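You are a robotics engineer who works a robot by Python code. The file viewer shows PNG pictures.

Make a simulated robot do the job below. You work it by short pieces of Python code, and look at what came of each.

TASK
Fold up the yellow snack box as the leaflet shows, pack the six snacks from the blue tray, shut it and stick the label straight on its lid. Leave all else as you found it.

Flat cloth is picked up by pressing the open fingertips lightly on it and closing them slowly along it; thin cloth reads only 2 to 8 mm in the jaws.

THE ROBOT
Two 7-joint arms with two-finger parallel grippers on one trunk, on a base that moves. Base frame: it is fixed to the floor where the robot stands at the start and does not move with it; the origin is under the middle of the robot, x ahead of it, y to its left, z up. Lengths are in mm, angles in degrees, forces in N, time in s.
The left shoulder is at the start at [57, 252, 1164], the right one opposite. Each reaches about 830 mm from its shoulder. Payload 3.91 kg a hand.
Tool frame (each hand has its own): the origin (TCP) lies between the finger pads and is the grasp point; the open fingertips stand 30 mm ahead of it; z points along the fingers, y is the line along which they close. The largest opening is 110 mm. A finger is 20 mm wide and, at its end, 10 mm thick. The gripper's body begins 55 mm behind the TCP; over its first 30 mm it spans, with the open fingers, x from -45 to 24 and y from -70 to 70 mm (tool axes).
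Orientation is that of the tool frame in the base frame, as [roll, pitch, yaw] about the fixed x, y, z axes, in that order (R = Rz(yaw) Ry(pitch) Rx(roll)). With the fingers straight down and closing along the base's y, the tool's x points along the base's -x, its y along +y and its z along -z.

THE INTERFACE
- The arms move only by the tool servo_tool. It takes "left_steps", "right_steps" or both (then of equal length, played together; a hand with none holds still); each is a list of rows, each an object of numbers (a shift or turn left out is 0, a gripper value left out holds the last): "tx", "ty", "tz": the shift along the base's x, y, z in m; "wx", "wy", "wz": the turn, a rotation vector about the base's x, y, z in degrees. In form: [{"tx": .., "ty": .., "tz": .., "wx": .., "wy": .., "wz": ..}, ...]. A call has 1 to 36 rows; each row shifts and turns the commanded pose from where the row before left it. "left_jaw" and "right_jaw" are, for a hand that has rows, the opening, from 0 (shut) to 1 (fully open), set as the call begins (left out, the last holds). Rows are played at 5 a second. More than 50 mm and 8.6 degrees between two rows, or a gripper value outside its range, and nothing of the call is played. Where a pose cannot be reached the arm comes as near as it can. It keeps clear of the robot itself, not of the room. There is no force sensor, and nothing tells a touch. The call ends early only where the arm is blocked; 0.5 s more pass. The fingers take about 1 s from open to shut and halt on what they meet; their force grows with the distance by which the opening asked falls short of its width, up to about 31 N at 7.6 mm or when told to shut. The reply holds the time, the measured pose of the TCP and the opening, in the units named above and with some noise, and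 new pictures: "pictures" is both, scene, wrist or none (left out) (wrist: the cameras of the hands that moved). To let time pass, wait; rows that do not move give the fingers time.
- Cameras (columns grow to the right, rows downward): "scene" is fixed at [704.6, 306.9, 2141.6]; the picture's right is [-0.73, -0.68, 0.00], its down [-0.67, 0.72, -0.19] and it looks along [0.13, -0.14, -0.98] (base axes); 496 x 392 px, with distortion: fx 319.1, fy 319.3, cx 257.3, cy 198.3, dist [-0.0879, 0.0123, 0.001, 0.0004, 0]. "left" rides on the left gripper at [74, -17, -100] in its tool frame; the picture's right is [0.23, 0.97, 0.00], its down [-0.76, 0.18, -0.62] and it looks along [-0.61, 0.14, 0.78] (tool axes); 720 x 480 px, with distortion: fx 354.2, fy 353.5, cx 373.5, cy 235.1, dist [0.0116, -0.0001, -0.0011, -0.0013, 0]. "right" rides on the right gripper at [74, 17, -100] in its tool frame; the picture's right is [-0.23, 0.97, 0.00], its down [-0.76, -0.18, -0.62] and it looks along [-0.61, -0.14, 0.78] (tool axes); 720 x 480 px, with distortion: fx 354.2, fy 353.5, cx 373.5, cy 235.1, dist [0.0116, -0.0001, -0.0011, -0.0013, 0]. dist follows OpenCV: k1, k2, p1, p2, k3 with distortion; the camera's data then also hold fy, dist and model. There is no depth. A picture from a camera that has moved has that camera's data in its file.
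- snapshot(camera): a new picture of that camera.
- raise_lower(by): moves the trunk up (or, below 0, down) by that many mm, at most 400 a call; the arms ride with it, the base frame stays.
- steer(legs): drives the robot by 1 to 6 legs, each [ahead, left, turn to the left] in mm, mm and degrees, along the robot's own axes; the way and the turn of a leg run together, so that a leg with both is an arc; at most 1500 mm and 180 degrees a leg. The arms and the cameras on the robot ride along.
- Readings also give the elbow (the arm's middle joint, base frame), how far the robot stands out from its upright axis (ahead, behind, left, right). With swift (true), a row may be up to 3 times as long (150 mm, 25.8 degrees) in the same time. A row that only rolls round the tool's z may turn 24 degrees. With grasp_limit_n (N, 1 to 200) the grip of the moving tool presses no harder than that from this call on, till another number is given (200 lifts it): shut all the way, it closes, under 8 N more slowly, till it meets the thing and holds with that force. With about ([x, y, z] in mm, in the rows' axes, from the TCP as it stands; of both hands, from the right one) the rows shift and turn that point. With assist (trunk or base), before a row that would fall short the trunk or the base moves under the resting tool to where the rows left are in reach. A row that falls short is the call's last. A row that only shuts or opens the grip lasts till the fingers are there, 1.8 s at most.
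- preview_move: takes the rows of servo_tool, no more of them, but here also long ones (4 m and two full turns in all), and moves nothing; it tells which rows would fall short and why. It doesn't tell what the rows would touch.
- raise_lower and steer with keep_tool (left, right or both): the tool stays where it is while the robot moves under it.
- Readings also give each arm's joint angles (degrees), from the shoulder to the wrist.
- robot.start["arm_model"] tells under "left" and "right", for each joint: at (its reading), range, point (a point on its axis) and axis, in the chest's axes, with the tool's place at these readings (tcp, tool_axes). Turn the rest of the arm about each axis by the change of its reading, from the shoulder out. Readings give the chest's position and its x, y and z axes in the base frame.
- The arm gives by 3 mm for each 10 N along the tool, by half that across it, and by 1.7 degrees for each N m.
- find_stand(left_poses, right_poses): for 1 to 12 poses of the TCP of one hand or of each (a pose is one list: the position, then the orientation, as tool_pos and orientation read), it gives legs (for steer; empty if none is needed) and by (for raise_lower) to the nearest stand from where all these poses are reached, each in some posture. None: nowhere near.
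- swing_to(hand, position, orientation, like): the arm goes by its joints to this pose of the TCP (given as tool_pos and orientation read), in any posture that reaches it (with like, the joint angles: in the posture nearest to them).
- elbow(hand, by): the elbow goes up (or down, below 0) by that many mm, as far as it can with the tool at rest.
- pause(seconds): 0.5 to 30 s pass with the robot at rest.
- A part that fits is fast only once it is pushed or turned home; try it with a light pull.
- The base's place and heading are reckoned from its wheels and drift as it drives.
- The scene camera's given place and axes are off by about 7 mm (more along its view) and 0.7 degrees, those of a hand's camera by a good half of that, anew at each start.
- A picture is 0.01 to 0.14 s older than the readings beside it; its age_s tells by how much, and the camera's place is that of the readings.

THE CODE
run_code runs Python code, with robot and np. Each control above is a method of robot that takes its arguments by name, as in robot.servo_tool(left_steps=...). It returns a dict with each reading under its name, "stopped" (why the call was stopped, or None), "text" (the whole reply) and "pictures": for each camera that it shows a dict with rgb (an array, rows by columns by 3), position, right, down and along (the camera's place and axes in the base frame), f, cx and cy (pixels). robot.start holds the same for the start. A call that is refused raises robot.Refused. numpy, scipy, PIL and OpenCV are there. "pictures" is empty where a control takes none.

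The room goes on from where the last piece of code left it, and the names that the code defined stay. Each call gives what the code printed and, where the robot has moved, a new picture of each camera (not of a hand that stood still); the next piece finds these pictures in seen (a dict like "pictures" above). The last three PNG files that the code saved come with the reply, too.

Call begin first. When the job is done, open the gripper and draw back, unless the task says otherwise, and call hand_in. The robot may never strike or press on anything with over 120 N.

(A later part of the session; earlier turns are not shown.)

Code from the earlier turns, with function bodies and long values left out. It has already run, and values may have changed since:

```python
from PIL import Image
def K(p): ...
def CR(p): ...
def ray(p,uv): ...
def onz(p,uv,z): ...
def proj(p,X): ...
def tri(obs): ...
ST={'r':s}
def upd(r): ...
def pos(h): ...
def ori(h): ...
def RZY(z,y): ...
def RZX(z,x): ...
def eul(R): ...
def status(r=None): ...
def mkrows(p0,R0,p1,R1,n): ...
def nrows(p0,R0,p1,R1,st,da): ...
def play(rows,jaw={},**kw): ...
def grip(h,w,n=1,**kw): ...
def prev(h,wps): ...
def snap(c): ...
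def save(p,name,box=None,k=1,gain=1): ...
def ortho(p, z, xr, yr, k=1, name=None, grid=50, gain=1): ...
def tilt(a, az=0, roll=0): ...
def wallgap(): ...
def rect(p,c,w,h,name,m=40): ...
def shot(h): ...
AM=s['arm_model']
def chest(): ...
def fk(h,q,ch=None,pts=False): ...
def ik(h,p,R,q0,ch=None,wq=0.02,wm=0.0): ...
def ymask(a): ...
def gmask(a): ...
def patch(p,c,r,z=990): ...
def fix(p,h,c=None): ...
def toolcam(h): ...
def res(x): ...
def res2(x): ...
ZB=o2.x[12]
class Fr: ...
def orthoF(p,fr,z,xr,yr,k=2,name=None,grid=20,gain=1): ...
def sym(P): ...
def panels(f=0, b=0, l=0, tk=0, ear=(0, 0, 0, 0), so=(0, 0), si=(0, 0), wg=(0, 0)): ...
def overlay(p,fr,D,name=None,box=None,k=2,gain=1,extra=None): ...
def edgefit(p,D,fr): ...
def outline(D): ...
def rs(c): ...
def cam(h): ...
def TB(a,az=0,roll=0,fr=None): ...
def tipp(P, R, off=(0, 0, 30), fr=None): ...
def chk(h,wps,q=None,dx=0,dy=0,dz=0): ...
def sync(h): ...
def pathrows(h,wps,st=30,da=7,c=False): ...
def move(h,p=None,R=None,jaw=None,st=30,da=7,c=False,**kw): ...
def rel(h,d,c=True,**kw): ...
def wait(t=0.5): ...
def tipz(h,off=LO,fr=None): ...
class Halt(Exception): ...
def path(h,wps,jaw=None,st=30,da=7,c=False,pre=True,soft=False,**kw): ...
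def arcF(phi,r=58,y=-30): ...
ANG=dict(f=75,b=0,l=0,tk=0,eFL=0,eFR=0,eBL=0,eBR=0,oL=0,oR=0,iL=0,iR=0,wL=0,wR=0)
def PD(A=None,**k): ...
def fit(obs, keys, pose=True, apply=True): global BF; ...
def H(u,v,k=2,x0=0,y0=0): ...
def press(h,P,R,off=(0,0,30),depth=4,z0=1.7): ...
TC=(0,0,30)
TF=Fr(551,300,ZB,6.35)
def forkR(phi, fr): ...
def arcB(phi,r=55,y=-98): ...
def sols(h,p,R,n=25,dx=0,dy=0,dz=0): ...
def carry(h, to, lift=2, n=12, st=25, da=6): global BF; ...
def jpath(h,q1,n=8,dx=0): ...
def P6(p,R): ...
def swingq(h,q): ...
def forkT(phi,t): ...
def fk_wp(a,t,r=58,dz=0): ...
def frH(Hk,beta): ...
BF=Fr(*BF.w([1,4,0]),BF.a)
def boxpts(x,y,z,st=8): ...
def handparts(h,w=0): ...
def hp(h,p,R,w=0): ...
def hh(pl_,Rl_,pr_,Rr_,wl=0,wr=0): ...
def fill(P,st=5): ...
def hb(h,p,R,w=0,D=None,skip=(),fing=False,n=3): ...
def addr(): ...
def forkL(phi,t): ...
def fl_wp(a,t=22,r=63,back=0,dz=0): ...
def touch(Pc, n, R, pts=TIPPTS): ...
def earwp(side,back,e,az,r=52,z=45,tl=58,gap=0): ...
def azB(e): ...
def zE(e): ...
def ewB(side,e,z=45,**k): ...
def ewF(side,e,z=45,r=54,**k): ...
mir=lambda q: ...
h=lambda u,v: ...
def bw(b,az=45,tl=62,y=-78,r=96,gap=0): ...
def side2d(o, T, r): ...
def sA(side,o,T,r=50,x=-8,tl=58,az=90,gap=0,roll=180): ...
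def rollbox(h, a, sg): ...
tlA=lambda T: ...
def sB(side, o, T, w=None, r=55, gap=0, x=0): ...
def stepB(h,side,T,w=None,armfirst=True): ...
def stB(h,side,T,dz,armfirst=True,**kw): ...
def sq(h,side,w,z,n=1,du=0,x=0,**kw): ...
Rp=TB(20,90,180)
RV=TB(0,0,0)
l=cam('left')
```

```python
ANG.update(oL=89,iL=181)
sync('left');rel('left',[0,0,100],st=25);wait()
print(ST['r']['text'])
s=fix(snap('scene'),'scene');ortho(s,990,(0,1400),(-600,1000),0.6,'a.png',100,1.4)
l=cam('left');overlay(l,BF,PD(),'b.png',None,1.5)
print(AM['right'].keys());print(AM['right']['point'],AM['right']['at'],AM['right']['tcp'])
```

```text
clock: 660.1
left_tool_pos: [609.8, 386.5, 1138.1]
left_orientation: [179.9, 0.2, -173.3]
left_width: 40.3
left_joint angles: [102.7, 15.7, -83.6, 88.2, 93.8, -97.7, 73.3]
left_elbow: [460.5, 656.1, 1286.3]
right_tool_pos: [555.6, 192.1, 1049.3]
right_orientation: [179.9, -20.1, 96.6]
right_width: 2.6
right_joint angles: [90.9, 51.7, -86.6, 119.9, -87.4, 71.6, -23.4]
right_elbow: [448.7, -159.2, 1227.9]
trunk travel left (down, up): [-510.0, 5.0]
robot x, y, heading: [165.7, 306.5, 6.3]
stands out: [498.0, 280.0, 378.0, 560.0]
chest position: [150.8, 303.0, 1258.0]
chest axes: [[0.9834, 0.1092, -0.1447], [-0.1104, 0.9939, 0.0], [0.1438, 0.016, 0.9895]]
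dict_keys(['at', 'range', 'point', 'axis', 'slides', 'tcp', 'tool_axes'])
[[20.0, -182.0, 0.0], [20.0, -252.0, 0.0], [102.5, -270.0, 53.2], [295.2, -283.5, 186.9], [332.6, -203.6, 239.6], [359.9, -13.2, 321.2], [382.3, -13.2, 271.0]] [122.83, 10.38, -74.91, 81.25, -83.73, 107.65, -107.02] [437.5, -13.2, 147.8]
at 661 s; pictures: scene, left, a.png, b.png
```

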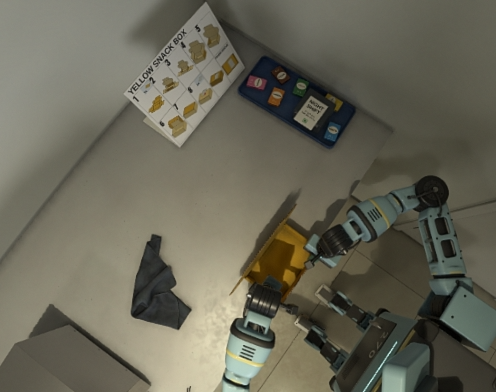

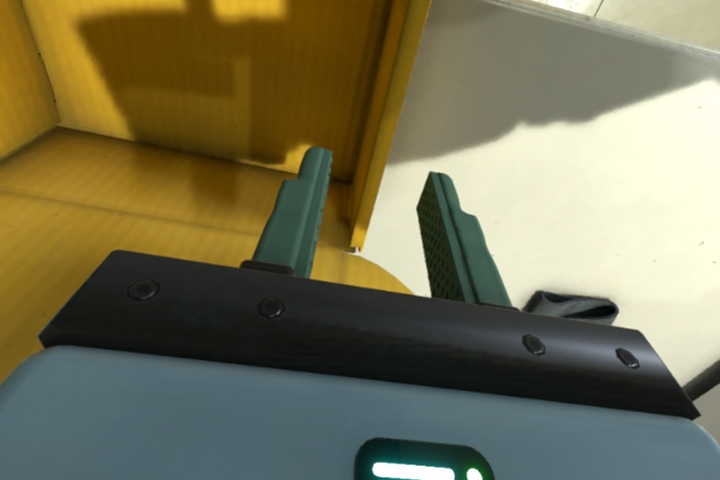

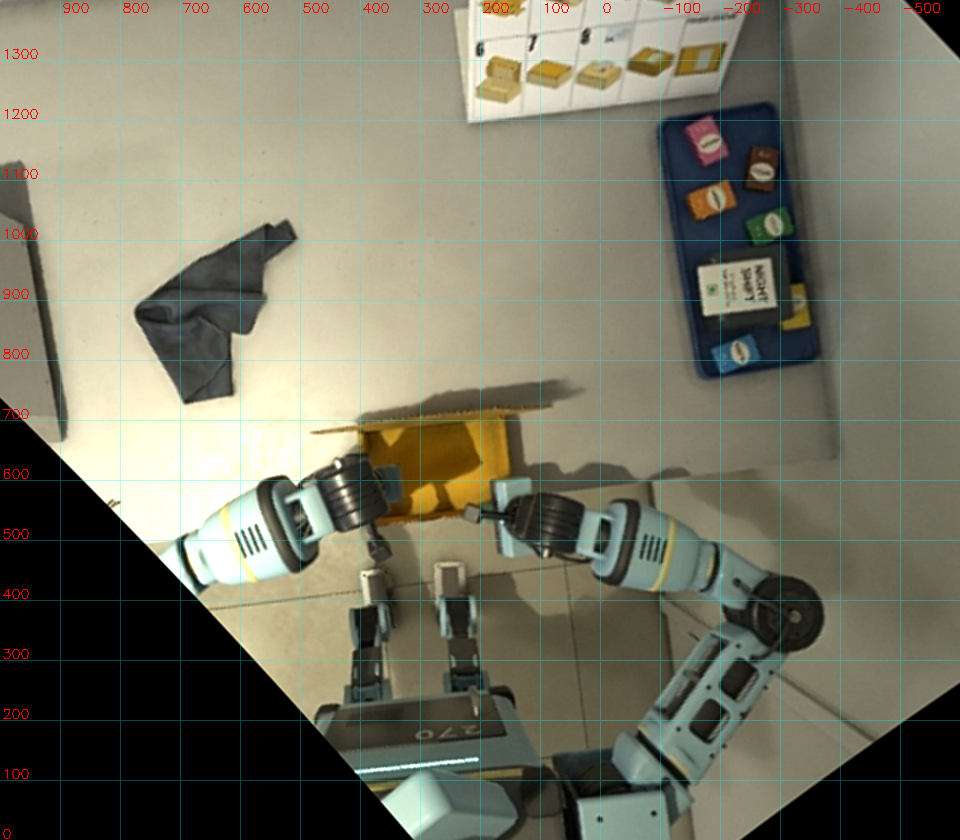

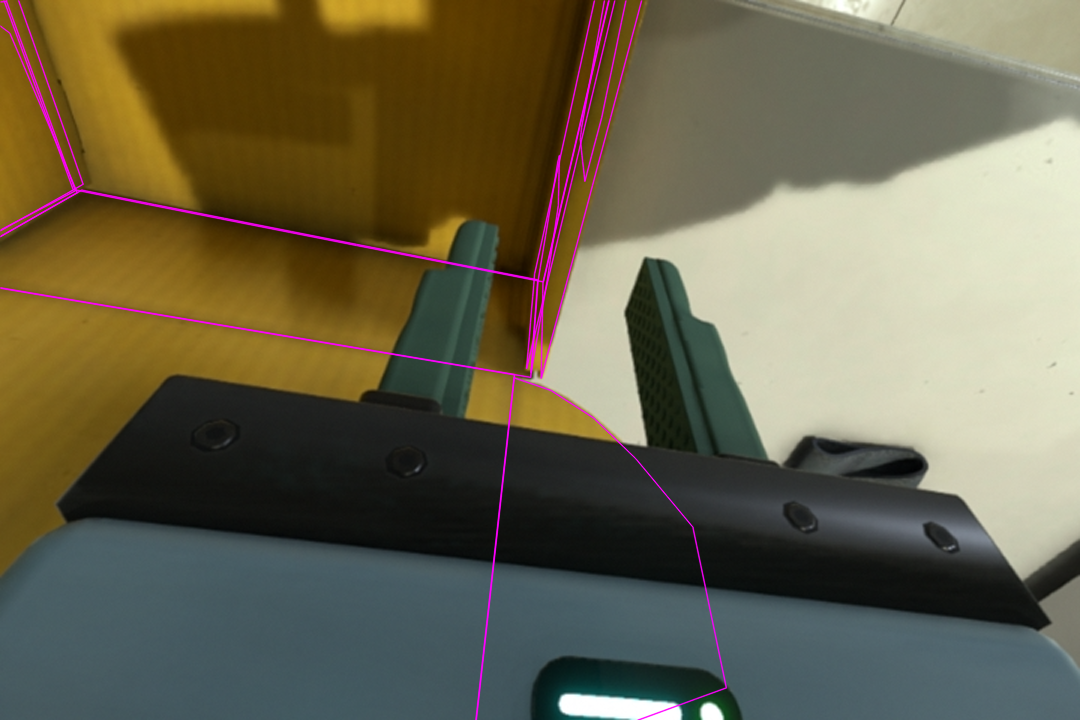

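```python
grip('right',16);wait();sync('right');z0=tipz('right',TC)
path('right',[(tipp((z0[0],z0[1]-22,105),Rp),Rp)],st=25)
Rv1=tilt(45,10,180)
W=[(tipp((-70,-190,150),Rp),Rp),(np.array([640,-20,1190.]),tilt(35,55,180)),(np.array([760,-110,1210.]),Rv1)]
for p,R in W: print(hb('right',p,R,16,fing=True,n=2))
chk('right',W)
```

```text
[(96, 'body', 'wR'), (102, 'fing', 'oR')]
[(133, 'fing', 'wR'), (182, 'body', 'wR')]
[(176, 'body', 'wR'), (205, 'fing', 'wR')]
r [107.  67. -84. 114. -68.  87. -41.] err 0.0 0.0 elbow [ 385. -221. 1283.] wrist [ 583.    6. 1349.]
r [ 98.  80. -74. 108. -73.  72. -20.] err 0.0 0.0 elbow [ 319. -257. 1263.] wrist [ 578. -109. 1346.]
r [  96.   74.  -72.   95. -103.   63.   19.] err 0.0 0.0 elbow [ 351. -242. 1260.] wrist [ 628. -133. 1344.]
at 663 s; pictures: scene, right
```

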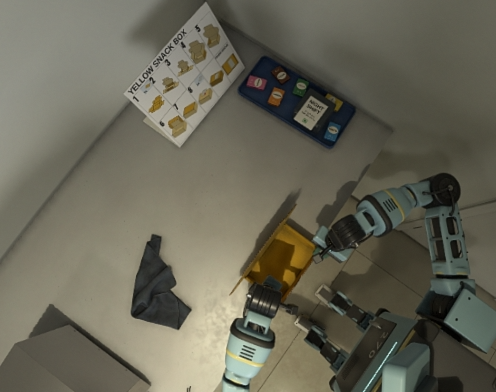

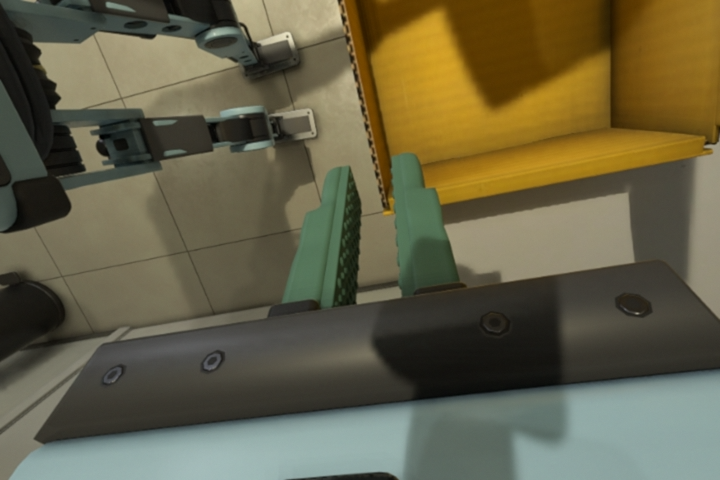

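```python
Rv1=tilt(58,0,180)
W=[(tipp((-70,-190,150),Rp),Rp),(np.array([660,-20,1190.]),tilt(40,50,180)),(np.array([790,-130,1180.]),Rv1)]
chk('right',W)
path('right',W[:2],jaw=110,st=35);print(wallgap())
path('right',W[2:],st=35);print(wallgap());wait()
V1=cam('right');save(V1,'a.png',None,1.5,1.3);status()
```

```text
r [107.  67. -84. 114. -68.  87. -41.] err 0.0 0.0 elbow [ 385. -221. 1283.] wrist [ 583.    6. 1349.]
r [ 96.  80. -73. 108. -75.  65. -17.] err 0.0 0.0 elbow [ 319. -257. 1260.] wrist [ 582. -114. 1336.]
r [  85.   75.  -69.   97. -124.   48.   38.] err 0.0 0.0 elbow [ 345. -245. 1239.] wrist [ 629. -130. 1281.]
165
172
left [609.9, 386.5, 1137.8] [179.9, 0.1, -173.3] w 40.3 q [102.2, 15.6, -83.9, 87.9, 93.7, -97.4, 73.0] el [459.2, 651.5, 1285.7]
right [789.7, -129.3, 1178.8] [179.9, -58.1, 0.2] w 109.9 q [91.9, 75.4, -78.8, 97.1, -124.4, 45.8, 40.2] el [342.4, -245.4, 1249.9]
stopped None base [165.7, 306.5, 6.3] chest [148.5, 303.8, 1260.0] t 668.4
at 669 s; pictures: scene, right, a.png
```

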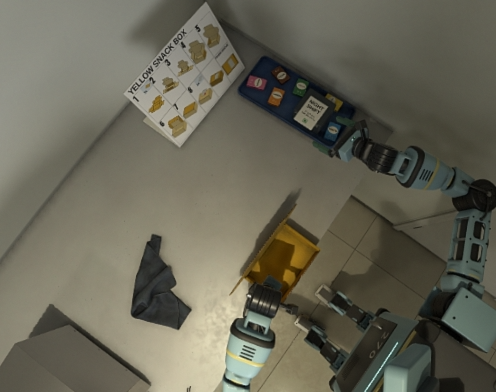

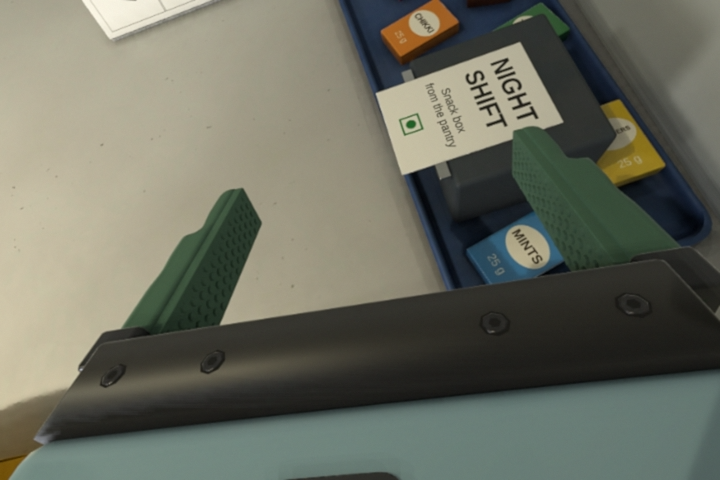

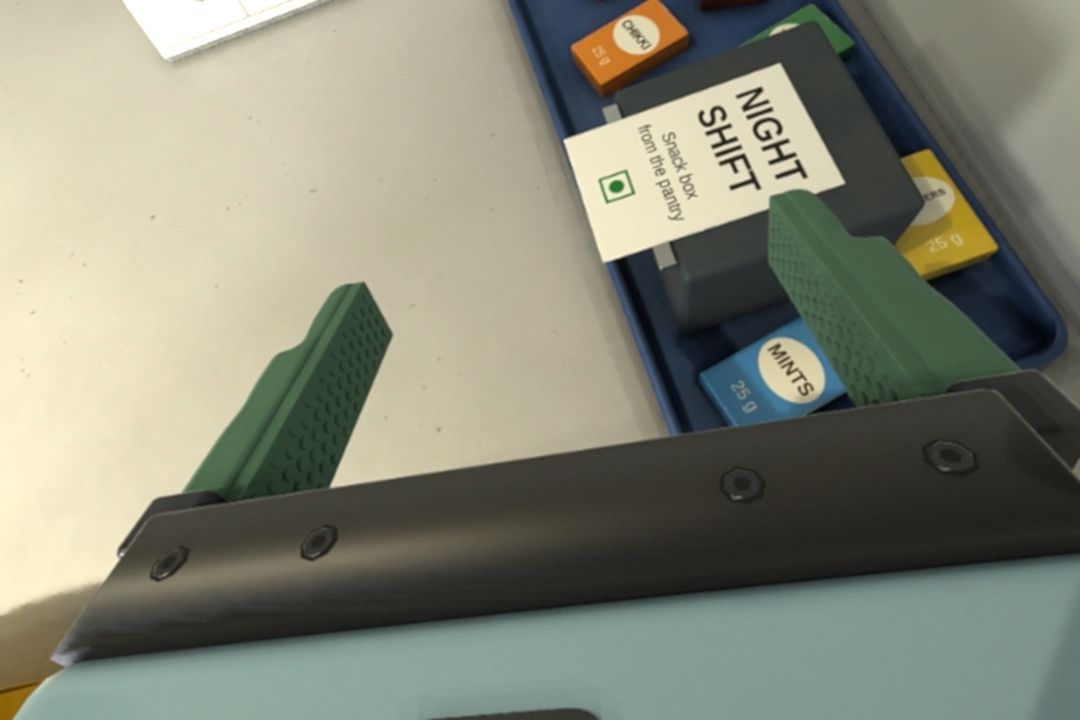

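```python
W=[(np.array([850,-235,1170.]),tilt(55,-20,180))]
chk('right',W);path('right',W,jaw=30,st=30);print(wallgap());wait()
V2=cam('right');save(V2,'a.png',None,1.5,1.3)
W=[(np.array([915,-170,1215.]),tilt(72,-15,180))]
chk('right',W);path('right',W,jaw=110,st=30);print(wallgap());wait()
V3=cam('right');save(V3,'b.png',None,1.5,1.3)
```

```text
r [  96.   64.  -83.   69. -127.   49.   43.] err 0.0 0.0 elbow [ 397. -211. 1255.] wrist [ 704. -182. 1279.]
197
r [  96.   56.  -83.   65. -146.   38.   56.] err 0.1 0.0 elbow [ 437. -177. 1252.] wrist [ 741. -123. 1274.]
229
at 674 s; pictures: scene, right, a.png, b.png
```

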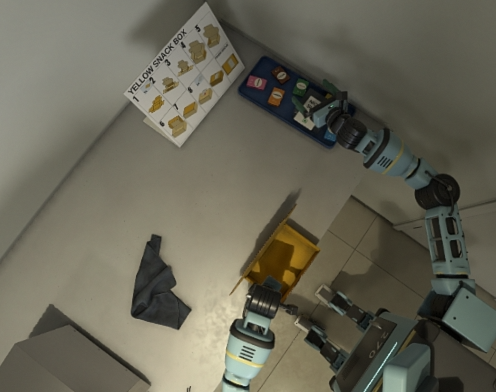

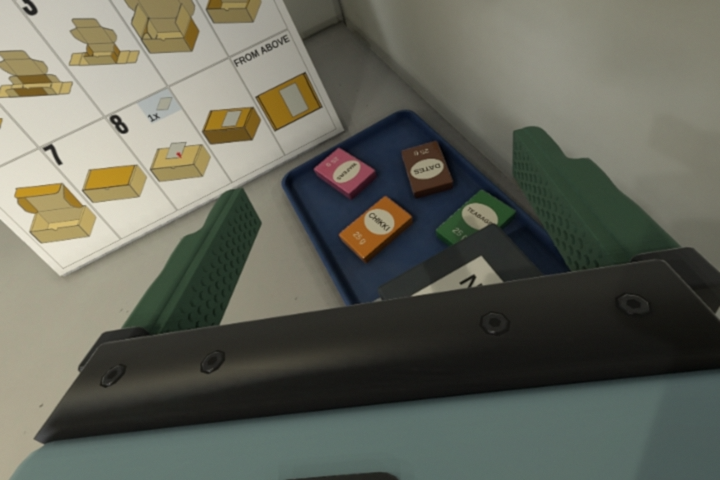

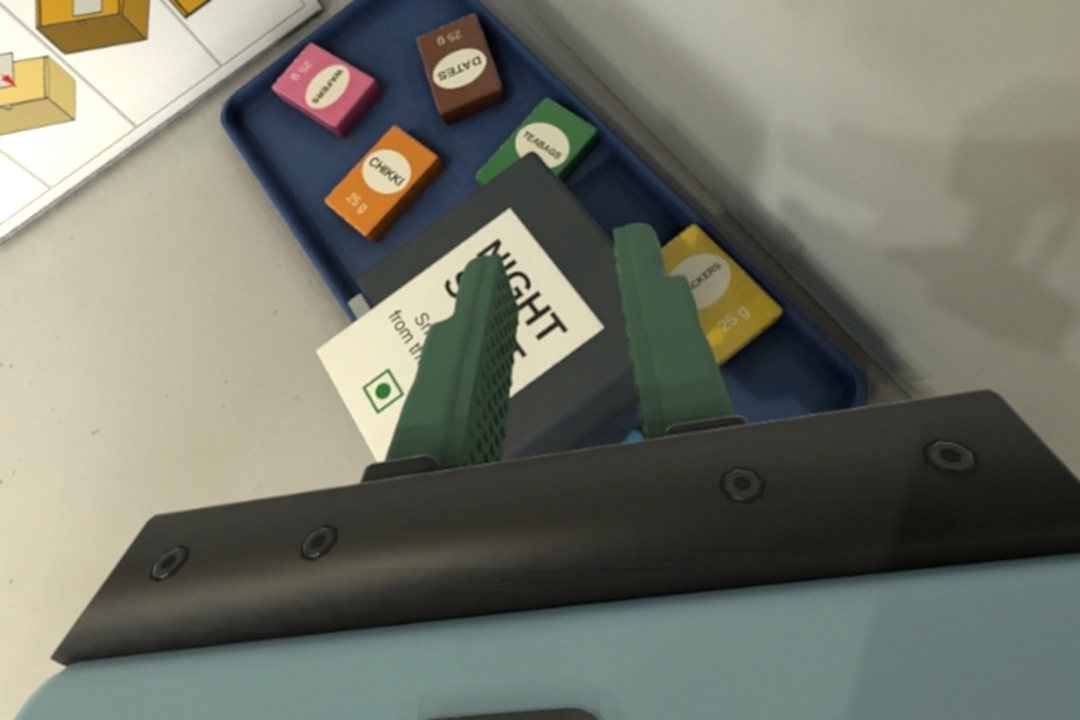

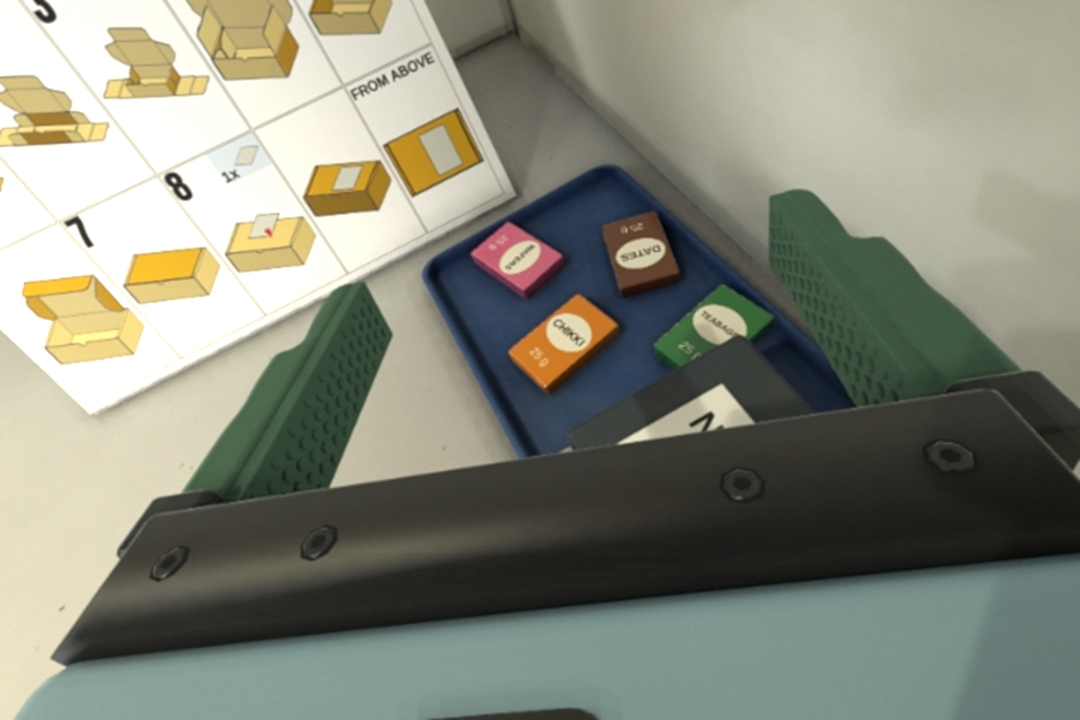

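```python
def T3(*o): 
    X,e=tri([(p,h(*uv)) for p,uv in o]);return X,e
pts={'or':[[(V1,(571,46)),(V2,(326,204)),(V3,(508,352))],[(V2,(395,125)),(V3,(579,294))],[(V1,(689,35)),(V2,(441,160)),(V3,(618,324))],[(V1,(601,85)),(V2,(371,237)),(V3,(545,388))]],
'pk':[[(V2,a),(V3,b)] for a,b in zip([(272,88),(312,43),(377,84),(336,130)],[(470,255),(509,222),(564,256),(526,292)])],
'br':[[(V2,a),(V3,b)] for a,b in zip([(417,40),(475,14),(501,90),(442,116)],[(602,224),(656,211),(680,274),(621,290)])],
'gr':[[(V2,(476,177)),(V3,(654,346))],[(V1,(811,4)),(V2,(548,98)),(V3,(722,285))],[(V1,(854,41)),(V2,(597,131)),(V3,(773,317))]],
'ye':[[(V1,(930,150)),(V2,(694,224))],[(V1,(997,247)),(V2,(782,310))]],
'label':[[(V1,(564,139)),(V2,(317,351))],[(V1,(780,64)),(V2,(511,209)),(V3,(722,384))],[(V1,(845,182)),(V2,(604,326))]],
'disp':[[(V1,(815,20)),(V2,(531,152)),(V3,(738,336))],[(V1,(613,93)),(V2,(357,277)),(V3,(567,431))]]}
for k,v in pts.items():
    for o in v: X,e=T3(*o);print(k,X.round(1),'TF',TF.l(X).round(1),e)
```

```text
or [1070.2 -137.4 1012.3] TF [ 467.7 -492.2   19.8] [1.3, 1.9, 1.1]
or [1099.2 -201.2 1008.1] TF [ 489.4 -558.8   15.6] [0.4, 0.4]
or [1059.3 -217.3 1006.6] TF [ 448.  -570.3   14.1] [0.9, 1.5, 1.0]
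or [1034.4 -153.2 1006.9] TF [ 430.3 -503.9   14.5] [1.7, 2.0, 1.6]
pk [1188.8 -132.8 1005.3] TF [ 586.  -500.6   12.8] [0.8, 0.8]
pk [1206.5 -174.1 1006.4] TF [ 599.  -543.7   13.9] [0.3, 0.3]
pk [1142.5 -203.4 1005.9] TF [ 532.2 -565.7   13.5] [0.8, 0.8]
pk [1118.1 -164.6 1011.6] TF [ 512.3 -524.5   19.1] [0.1, 0.1]
br [1159.1 -243.  1005.8] TF [ 544.3 -606.9   13.3] [1.0, 1.0]
br [1146.8 -285.9 1009.2] TF [ 527.3 -648.2   16.7] [0.0, 0.0]
br [1077.7 -273.4 1010.3] TF [ 460.1 -628.2   17.8] [0.3, 0.3]
br [1091.7 -231.6 1002.3] TF [ 478.6 -588.2    9.8] [0.3, 0.3]
gr [1031.8 -231.8 1006.7] TF [ 419.1 -581.7   14.2] [0.4, 0.4]
gr [1055.6 -295.6 1008.8] TF [ 435.6 -647.8   16.3] [0.9, 1.0, 1.2]
gr [1012.5 -308.5 1013.6] TF [ 391.3 -655.8   21.2] [1.0, 1.1, 0.9]
ye [ 928.2 -325.6 1010.9] TF [ 305.7 -663.5   18.4] [0.3, 0.3]
ye [ 862.4 -336.8 1010.6] TF [ 239.  -667.4   18.1] [0.2, 0.2]
label [ 939.6 -128.9 1073.5] TF [ 338.8 -469.2   81. ] [0.6, 0.6]
label [ 955.3 -239.9 1071.3] TF [ 342.1 -581.3   78.9] [0.6, 0.4, 0.8]
label [ 881.2 -250.  1072.5] TF [ 267.3 -583.1   80. ] [0.0, 0.0]
disp [ 977.5 -261.8 1070.8] TF [ 361.8 -605.5   78.3] [1.1, 0.5, 1.6]
disp [ 966.9 -158.  1068.1] TF [ 362.7 -501.2   75.6] [0.4, 0.5, 0.6]
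at 674 s; pictures: none, as the robot has not moved
```

```python
W=[(np.array([810,-250,1140.]),tilt(45,-10,180))]
chk('right',W);path('right',W,jaw=110,st=30);print(wallgap());wait()
V4=cam('right');save(V4,'a.png',None,1.5,1.3)
a=orthoF(V4,TF,16.5,(150,420),(-740,-450),2.5,None,20,1.5);b=orthoF(V2,TF,16.5,(370,640),(-740,-450),2.5,None,20,1.5)
Image.fromarray(a).save('b.png');Image.fromarray(b).save('c.png')
```

```text
r [  91.   70.  -76.   71. -109.   53.   20.] err 0.0 0.0 elbow [ 370. -230. 1246.] wrist [ 678. -227. 1274.]
184
at 677 s; pictures: scene, right, a.png, b.png, c.png
```

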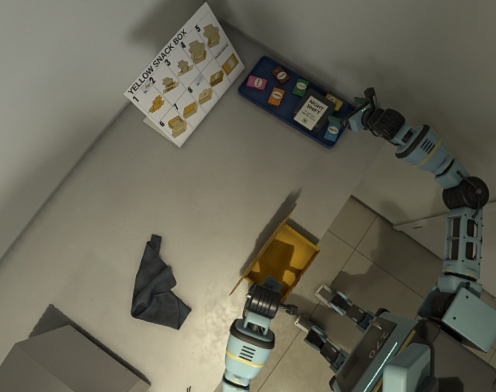

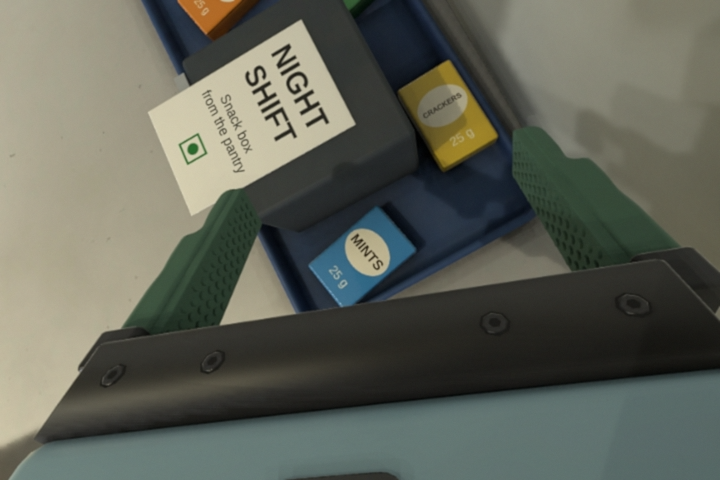

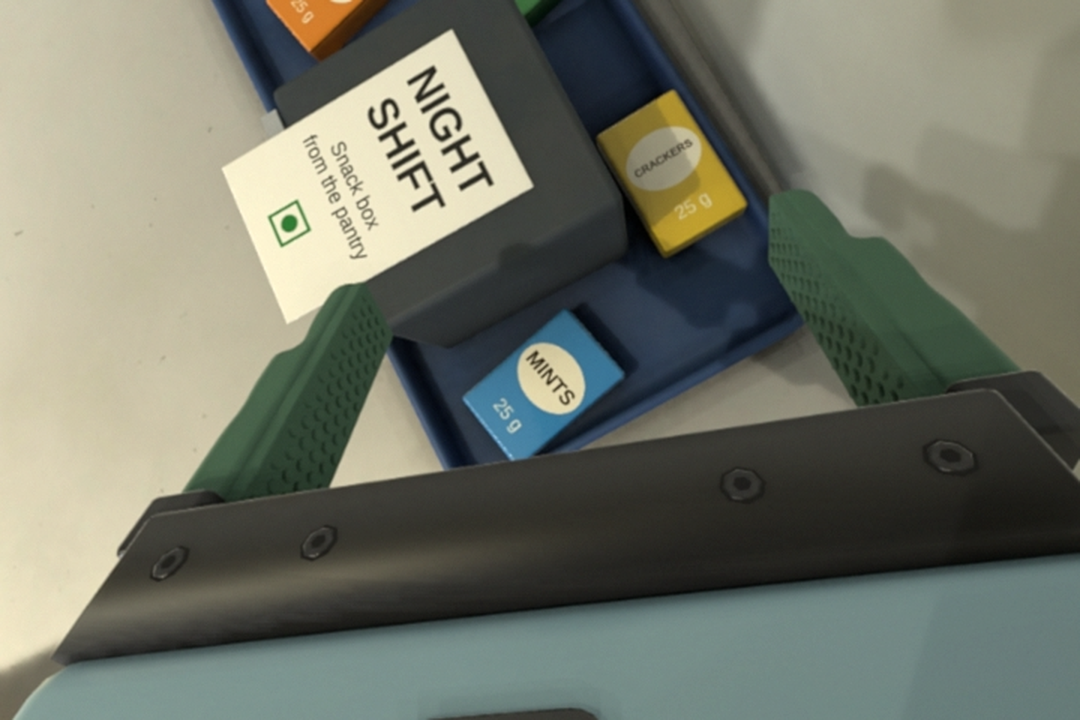

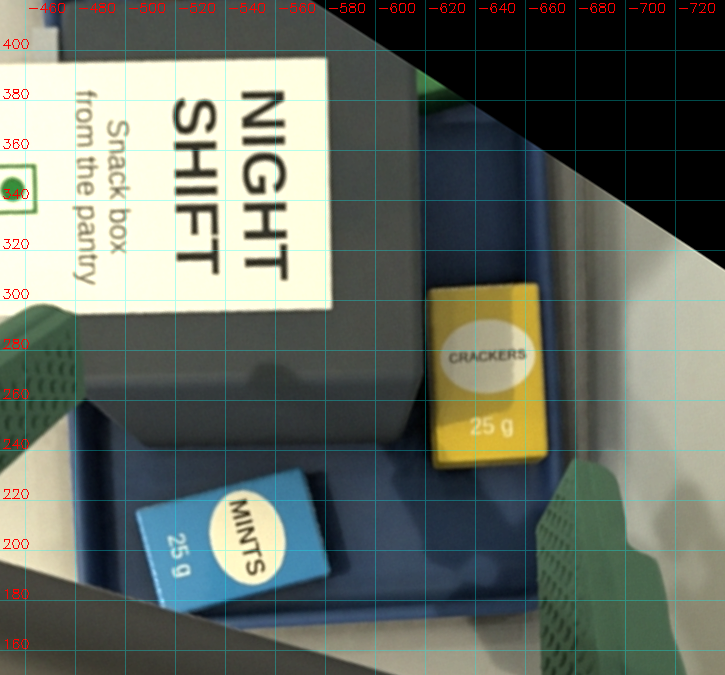

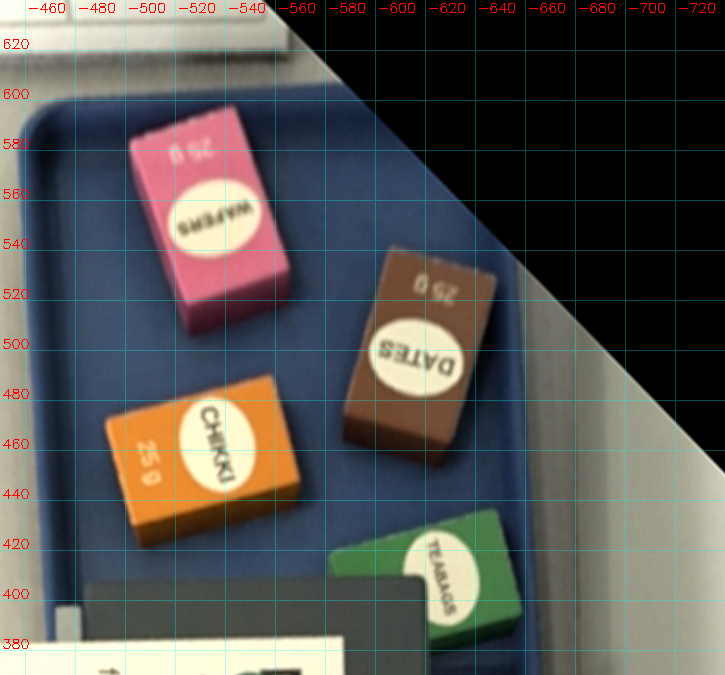

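```python
SN=dict(blue=(203.3,-543.2,-75.4),yellow=(271.2,-644.6,2.3),pink=(558.2,-533.9,19),brown=(502.6,-618.4,-15.5),orange=(459.8,-531.2,-74.8),green=(407.2,-620.2,-75.6))
ims=[orthoF(V,TF,-2.5,(200,480),(-730,-610),2.5,None,20,1.8) for V in (V1,V2,V4)]
Image.fromarray(np.hstack(ims)).save('a.png')
for V in (V1,V2,V4): print(TF.l(V['position']))
for o in [((V2,(220,115)),(V3,(422,272))),((V2,(866,385)),(V1,(1066,335)))]: X,e=T3(*o);print(TF.l(X),e)
b0=ST['r']['robot x, y, heading'];c0,C0=chest();B0=Fr(b0[0],b0[1],0,b0[2]);CHL=(B0.l(c0),B0.R.inv().as_matrix()@C0);print(CHL)
def chestAt(x,y,hd,dz=0):
    o=TF.w([x,y,0]);F=Fr(o[0],o[1],0,TF.a+hd);return F.w(CHL[0])+[0,0,dz],F.R.as_matrix()@CHL[1]
def chkS(h,wps,S,q,names=None,wq=0.03):
    ch=chestAt(*S)
    for i,(p,R) in enumerate(wps):
        q,e,a=ik(h,np.array(p,float),R,q,ch,wq=wq,wm=6);P=fk(h,q,ch,True)[2]
        print(names[i] if names else i,q.round(),'err %.1f %.1f'%(e,a),'elbow',TF.l(P[3]).round(),'gap %.0f'%(TF.l(P[3])[1]+682),'ext %.0f'%np.linalg.norm(P[5]-P[1]))
    return q
GR=dict(blue=(0,14.6,0),yellow=(10,-87.7,0),green=(8,-75.6,0),orange=(0,-74.8,0),brown=(30,-15.5,180),pink=(35,19,180))
def gp(n,z=6,G=None):
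    R=TB(*(G or GR[n]),fr=TF);return (tipp((SN[n][0],SN[n][1],z),R,fr=TF),R)
for S in [(-180,-70,15),(-180,-120,10),(-300,-60,10)]:
    print(S)
    for n in GR: chkS('right',[gp(n)],S,[100,60,-90,70,-90,70,0],[n])
```

```text
[ 142.2 -466.5  302.2]
[ 196.3 -562.3  294.2]
[ 173.7 -587.2  270.6]
[ 594.5 -457.5   12.5] [0.8, 0.8]
[ 186.1 -672.4   19. ] [0.3, 0.3]
(array([ -15.4,   -0.5, 1259.5]), array([[ 1. , -0. ,  0.1],
       [ 0. ,  1. ,  0. ],
       [-0.1, -0. ,  1. ]]))
(-180, -70, 15)
blue [  67.  107.  -73.  116.  -88.   75. -169.] err 0.1 0.0 elbow [ -77. -643.  307.] gap 39 ext 391
yellow [ 66.  98. -70.  94. -97.  80. -79.] err 0.0 0.0 elbow [ -32. -637.  282.] gap 45 ext 482
green [  93.   73.  -90.   61.  -97.   83. -100.] err 0.0 0.0 elbow [  92. -578.  252.] gap 104 ext 582
orange [  95.   58.  -92.   47.  -88.   85. -102.] err 0.1 0.0 elbow [ 152. -519.  251.] gap 163 ext 612
brown [  84.   73.  -82.   61. -102.   55.   23.] err 0.0 0.0 elbow [  91. -578.  236.] gap 104 ext 581
pink [ 81.  62. -75.  45. -81.  52. -27.] err 0.0 0.0 elbow [ 134. -536.  219.] gap 146 ext 614
(-180, -120, 10)
blue [  74.   93.  -74.  118.  -93.   82. -159.] err 0.1 0.0 elbow [ -62. -695.  268.] gap -13 ext 380
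yellow [  83.   87.  -82.   97. -101.   87.  -71.] err 0.0 0.0 elbow [ -27. -685.  256.] gap -3 ext 469
green [ 96.  63. -94.  63. -96.  83. -93.] err 0.0 0.0 elbow [  93. -615.  255.] gap 67 ext 577
orange [ 96.  47. -94.  45. -87.  85. -97.] err 0.1 0.0 elbow [ 152. -543.  252.] gap 139 ext 615
brown [  87.   63.  -85.   63. -107.   57.   31.] err 0.0 0.0 elbow [  91. -615.  233.] gap 67 ext 577
pink [ 85.  52. -78.  46. -86.  51. -19.] err 0.0 0.0 elbow [ 132. -568.  216.] gap 114 ext 612
(-300, -60, 10)
blue [ 105.   78. -104.   89.  -91.   82. -171.] err 12.2 3.3 elbow [-101. -606.  268.] gap 76 ext 499
yellow [ 95.  64. -94.  52. -97.  83. -94.] err 0.0 0.0 elbow [ -34. -561.  253.] gap 121 ext 602
green [  94.   39.  -91.   11.  -95.   76. -121.] err 47.8 6.3 elbow [  54. -442.  243.] gap 240 ext 643
orange [  94.   33.  -89.   11.  -90.   77. -117.] err 72.3 9.6 elbow [  66. -408.  245.] gap 274 ext 643
brown [ 90.  38. -84.  11. -91.  48.  -2.] err 53.0 5.4 elbow [  53. -440.  227.] gap 242 ext 643
pink [ 88.  35. -74.  11. -80.  48. -41.] err 79.8 8.2 elbow [  58. -425.  223.] gap 257 ext 643
at 677 s; pictures: a.png
```

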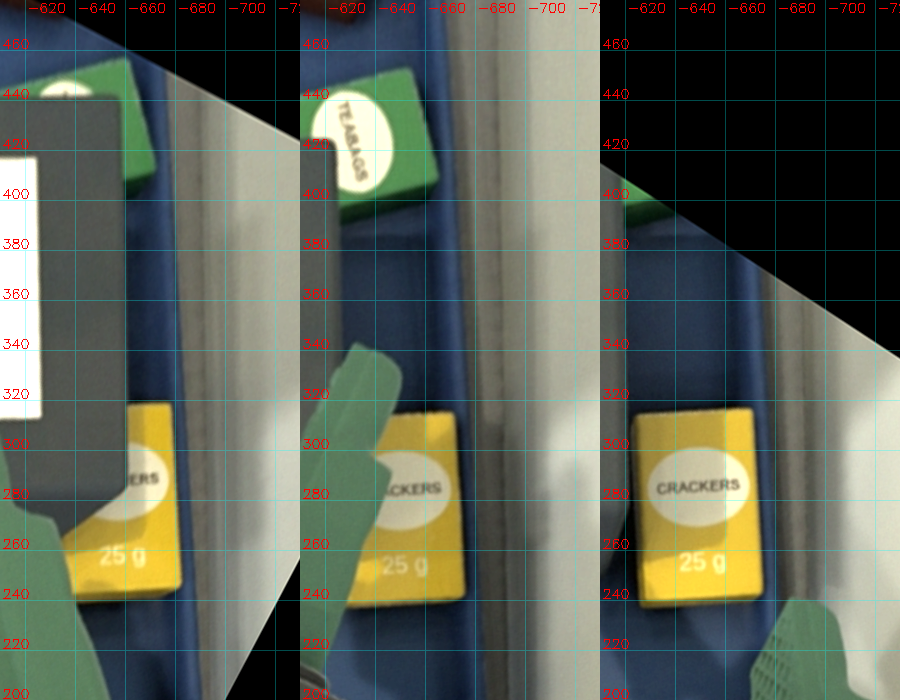

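```python
GR=dict(blue=(0,14.6,0),yellow=(10,-87.7,0),green=(8,-75.6,0),orange=(0,-74.8,0),brown=(22,-15.5,180),pink=(28,19,180))
SA=(-185,-80,25)
for n in ('green','orange','brown','pink'): chkS('right',[gp(n),gp(n,110)],SA,[100,60,-90,70,-90,70,0],[n,n+' up'])
PB=Fr(*TF.w([330,-150,0]),TF.a+25)
chkS('right',[(tipp((-75,-45,28),TB(20,90,180,PB),fr=PB),TB(20,90,180,PB)),(tipp((22,58,6),TB(28,0,180,PB),fr=PB),TB(28,0,180,PB)),(tipp((22,-58,6),TB(0,0,0,PB),fr=PB),TB(0,0,0,PB))],SA,[100,60,-90,70,-90,70,0])
sync('left');path('left',[(np.array([560,500,1170.]),None),(np.array([455,660,1190.]),None)],jaw=0,st=40)
Rp=TB(20,90,180)
W=[(np.array([780,-150,1180.]),tilt(45,5,180)),(np.array([660,-20,1190.]),tilt(38,50,180)),(tipp((-75,-190,150),Rp),Rp),(tipp((-75,-45-27,105),Rp),Rp)]
path('right',W,jaw=16,st=35);wait();status()
r=cam('right');overlay(r,BF,PD(),'a.png',None,1.5)
```

```text
green [ 78.  90. -78.  72. -96.  82. -97.] err 0.0 0.0 elbow [  93. -596.  261.] gap 86 ext 554
green up [  85.   89.  -64.   71. -102.  100. -100.] err 0.1 0.0 elbow [  96. -594.  270.] gap 88 ext 556
orange [ 90.  77. -87.  62. -89.  85. -96.] err 0.0 0.0 elbow [ 153. -552.  252.] gap 130 ext 580
orange up [108.  76. -90.  61. -92.  99. -96.] err 0.1 0.0 elbow [ 155. -549.  283.] gap 133 ext 583
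brown [ 79.  85. -79.  63. -95.  61.  20.] err 0.0 0.0 elbow [ 118. -580.  251.] gap 102 ext 578
brown up [  90.   85.  -71.   63. -103.   79.   18.] err 0.0 0.0 elbow [ 119. -580.  266.] gap 102 ext 578
pink [ 80.  76. -77.  54. -81.  57. -20.] err 0.0 0.0 elbow [ 155. -549.  236.] gap 133 ext 598
pink up [ 93.  77. -73.  55. -89.  72. -17.] err 0.0 0.0 elbow [ 155. -550.  263.] gap 132 ext 596
0 [ 86.  77. -82. 116. -78.  76. -53.] err 0.0 0.0 elbow [ 151. -553.  248.] gap 129 ext 389
1 [  86.   53.  -88.  123. -127.   79.   73.] err 0.1 0.0 elbow [ 229. -440.  219.] gap 242 ext 359
2 [  40.   16.    4.   93. -163.  114.  171.] err 77.5 13.5 elbow [ 142. -312.    9.] gap 370 ext 486
left [454.3, 655.6, 1189.2] [-179.7, 0.1, -173.2] w 0.1 q [106.1, 68.9, -74.7, 124.8, 105.7, -106.4, 58.9] el [252.8, 869.4, 1285.4]
right [556.4, 186.1, 1126.1] [179.7, -19.8, 96.8] w 16.0 q [99.0, 52.1, -81.8, 119.5, -77.9, 79.0, -22.8] el [452.4, -162.5, 1263.0]
stopped None base [165.7, 306.5, 6.3] chest [150.4, 303.7, 1258.3] t 684.6
at 685 s; pictures: scene, right, left, a.png
```

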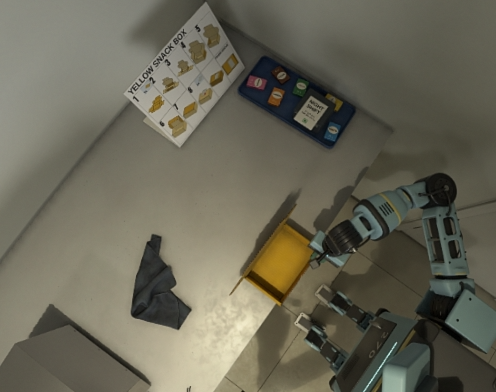

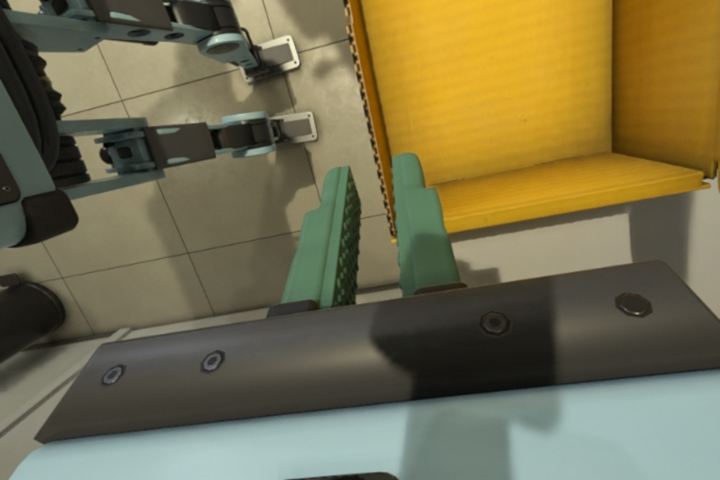

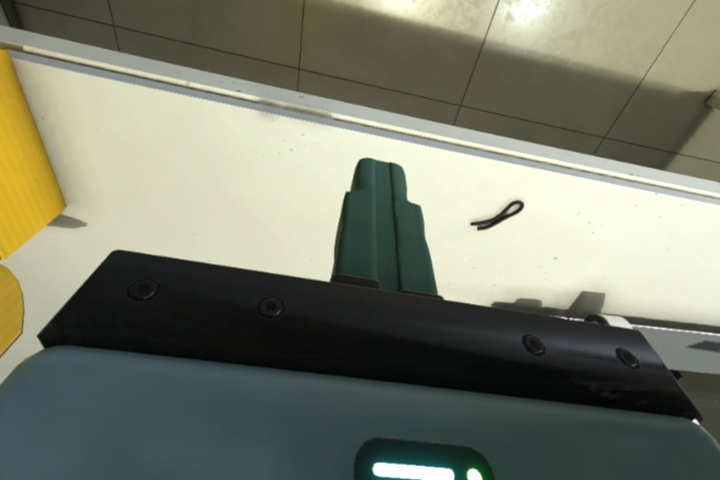

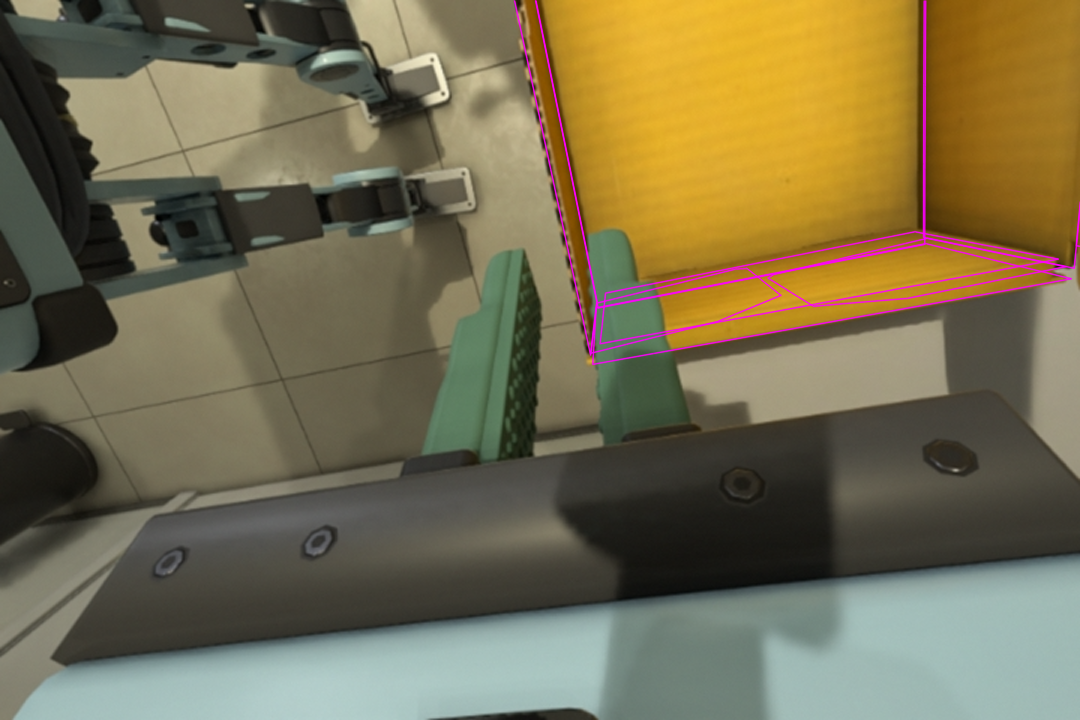

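```python
path('right',[(tipp((-75.5,-28-27,105),Rp),Rp),(tipp((-75.5,-28,28),Rp),Rp)],st=22)
grip('right',0);wait();sync('right');print(ST['r']['right_width'],tipz('right',TC))
def grab(h): 
    global HELD
    HELD=(BF.l(pos(h)),(BF.R.inv()*ori(h)))
def boxfromhand(h):
    global BF
    R=ori(h)*HELD[1].inv();a=R.as_euler('ZYX',degrees=True);o=pos(h)-R.apply(HELD[0]);BF=Fr(o[0],o[1],ZB,a[0]);print('box',TF.l(o).round(1),(a-[TF.a,0,0]).round(1))
def rpose():
    b=ST['r']['robot x, y, heading'];p=TF.l([b[0],b[1],0]);return np.array([p[0],p[1],b[2]-TF.a])
def drive(x,y,hd,turnfirst=True):
    c=rpose();legs=[];dh=hd-c[2];a=np.radians(hd if turnfirst else c[2]);d=np.array([x,y])-c[:2]
    tr=[float(d[0]*np.cos(a)+d[1]*np.sin(a)),float(-d[0]*np.sin(a)+d[1]*np.cos(a)),0.]
    tn=[[0.,0.,float(dh)]] if abs(dh)>0.4 else []
    legs=(tn+[tr]) if turnfirst else ([tr]+tn)
    if np.hypot(*tr[:2])<2: legs=tn
    r=upd(robot.steer(legs=legs));sync('left');sync('right');print('stopped',r['stopped'],'robot',rpose().round(1),'gap',wallgap());return r
grab('right')
rel('right',[0,0,12],st=5)
rel('right',TF.R.apply([91,-249,0])-TF.R.apply([*TF.l(BF.o)[:2],0]),st=25);wait();boxfromhand('right');print(wallgap())
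r=cam('right');save(r,'a.png',None,1)
```

```text
2.8 [-75.  -27.3  28.7]
box [  92.5 -249.6   11.9] [ 0.5  0.3 -0.2]
182
at 692 s; pictures: scene, right, a.png
```

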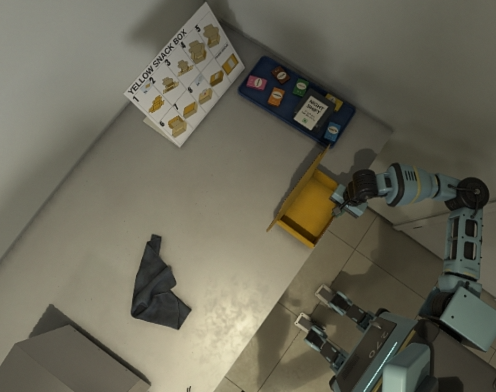

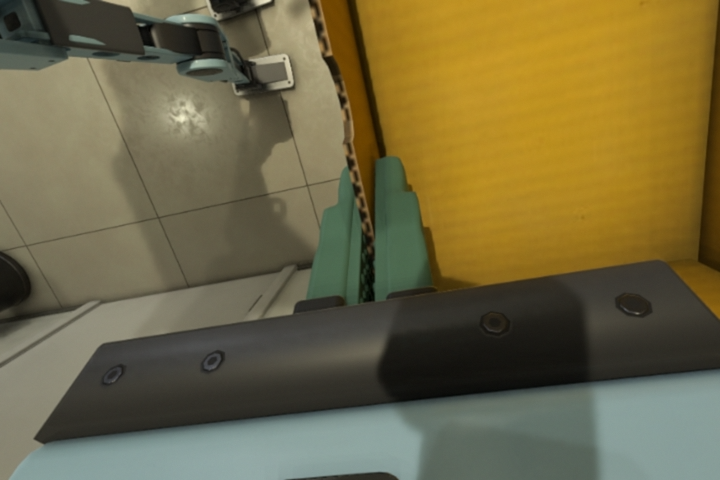

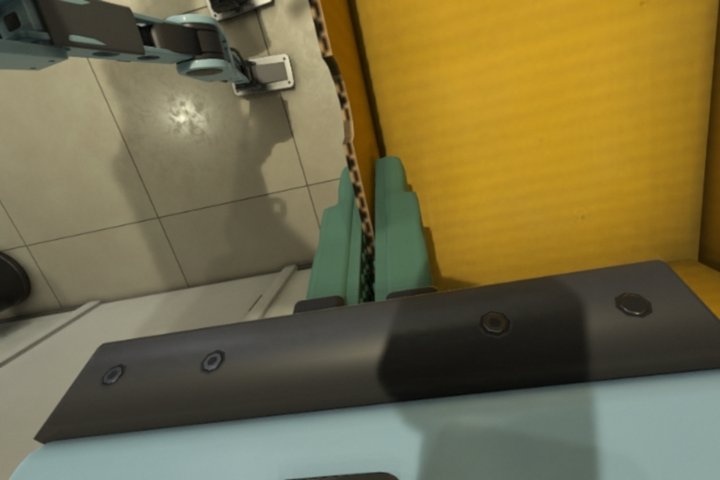

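```python
drive(-215,-55,25);boxfromhand('right');status()
s=fix(snap('scene'),'scene');overlay(s,BF,PD(),'a.png',None,2,1.2)
```

```text
stopped None robot [-222.5  -49.5   25.2] gap 191
box [ 336.9 -118.7   10.6] [25.5  0.4 -0.1]
left [451.4, 665.1, 1189.6] [-179.8, 0.2, -148.2] w 0.1 q [106.1, 68.9, -74.8, 124.8, 105.6, -106.3, 58.9] el [177.9, 773.7, 1283.3]
right [855.4, 148.0, 1060.5] [-179.6, -20.1, 121.7] w 2.8 q [90.6, 71.6, -83.7, 108.0, -75.9, 78.5, -55.7] el [742.3, -181.0, 1240.5]
stopped None base [335.3, 226.2, 31.6] chest [325.8, 217.9, 1259.6] t 695.8
at 696 s; pictures: scene, right, left, a.png
```

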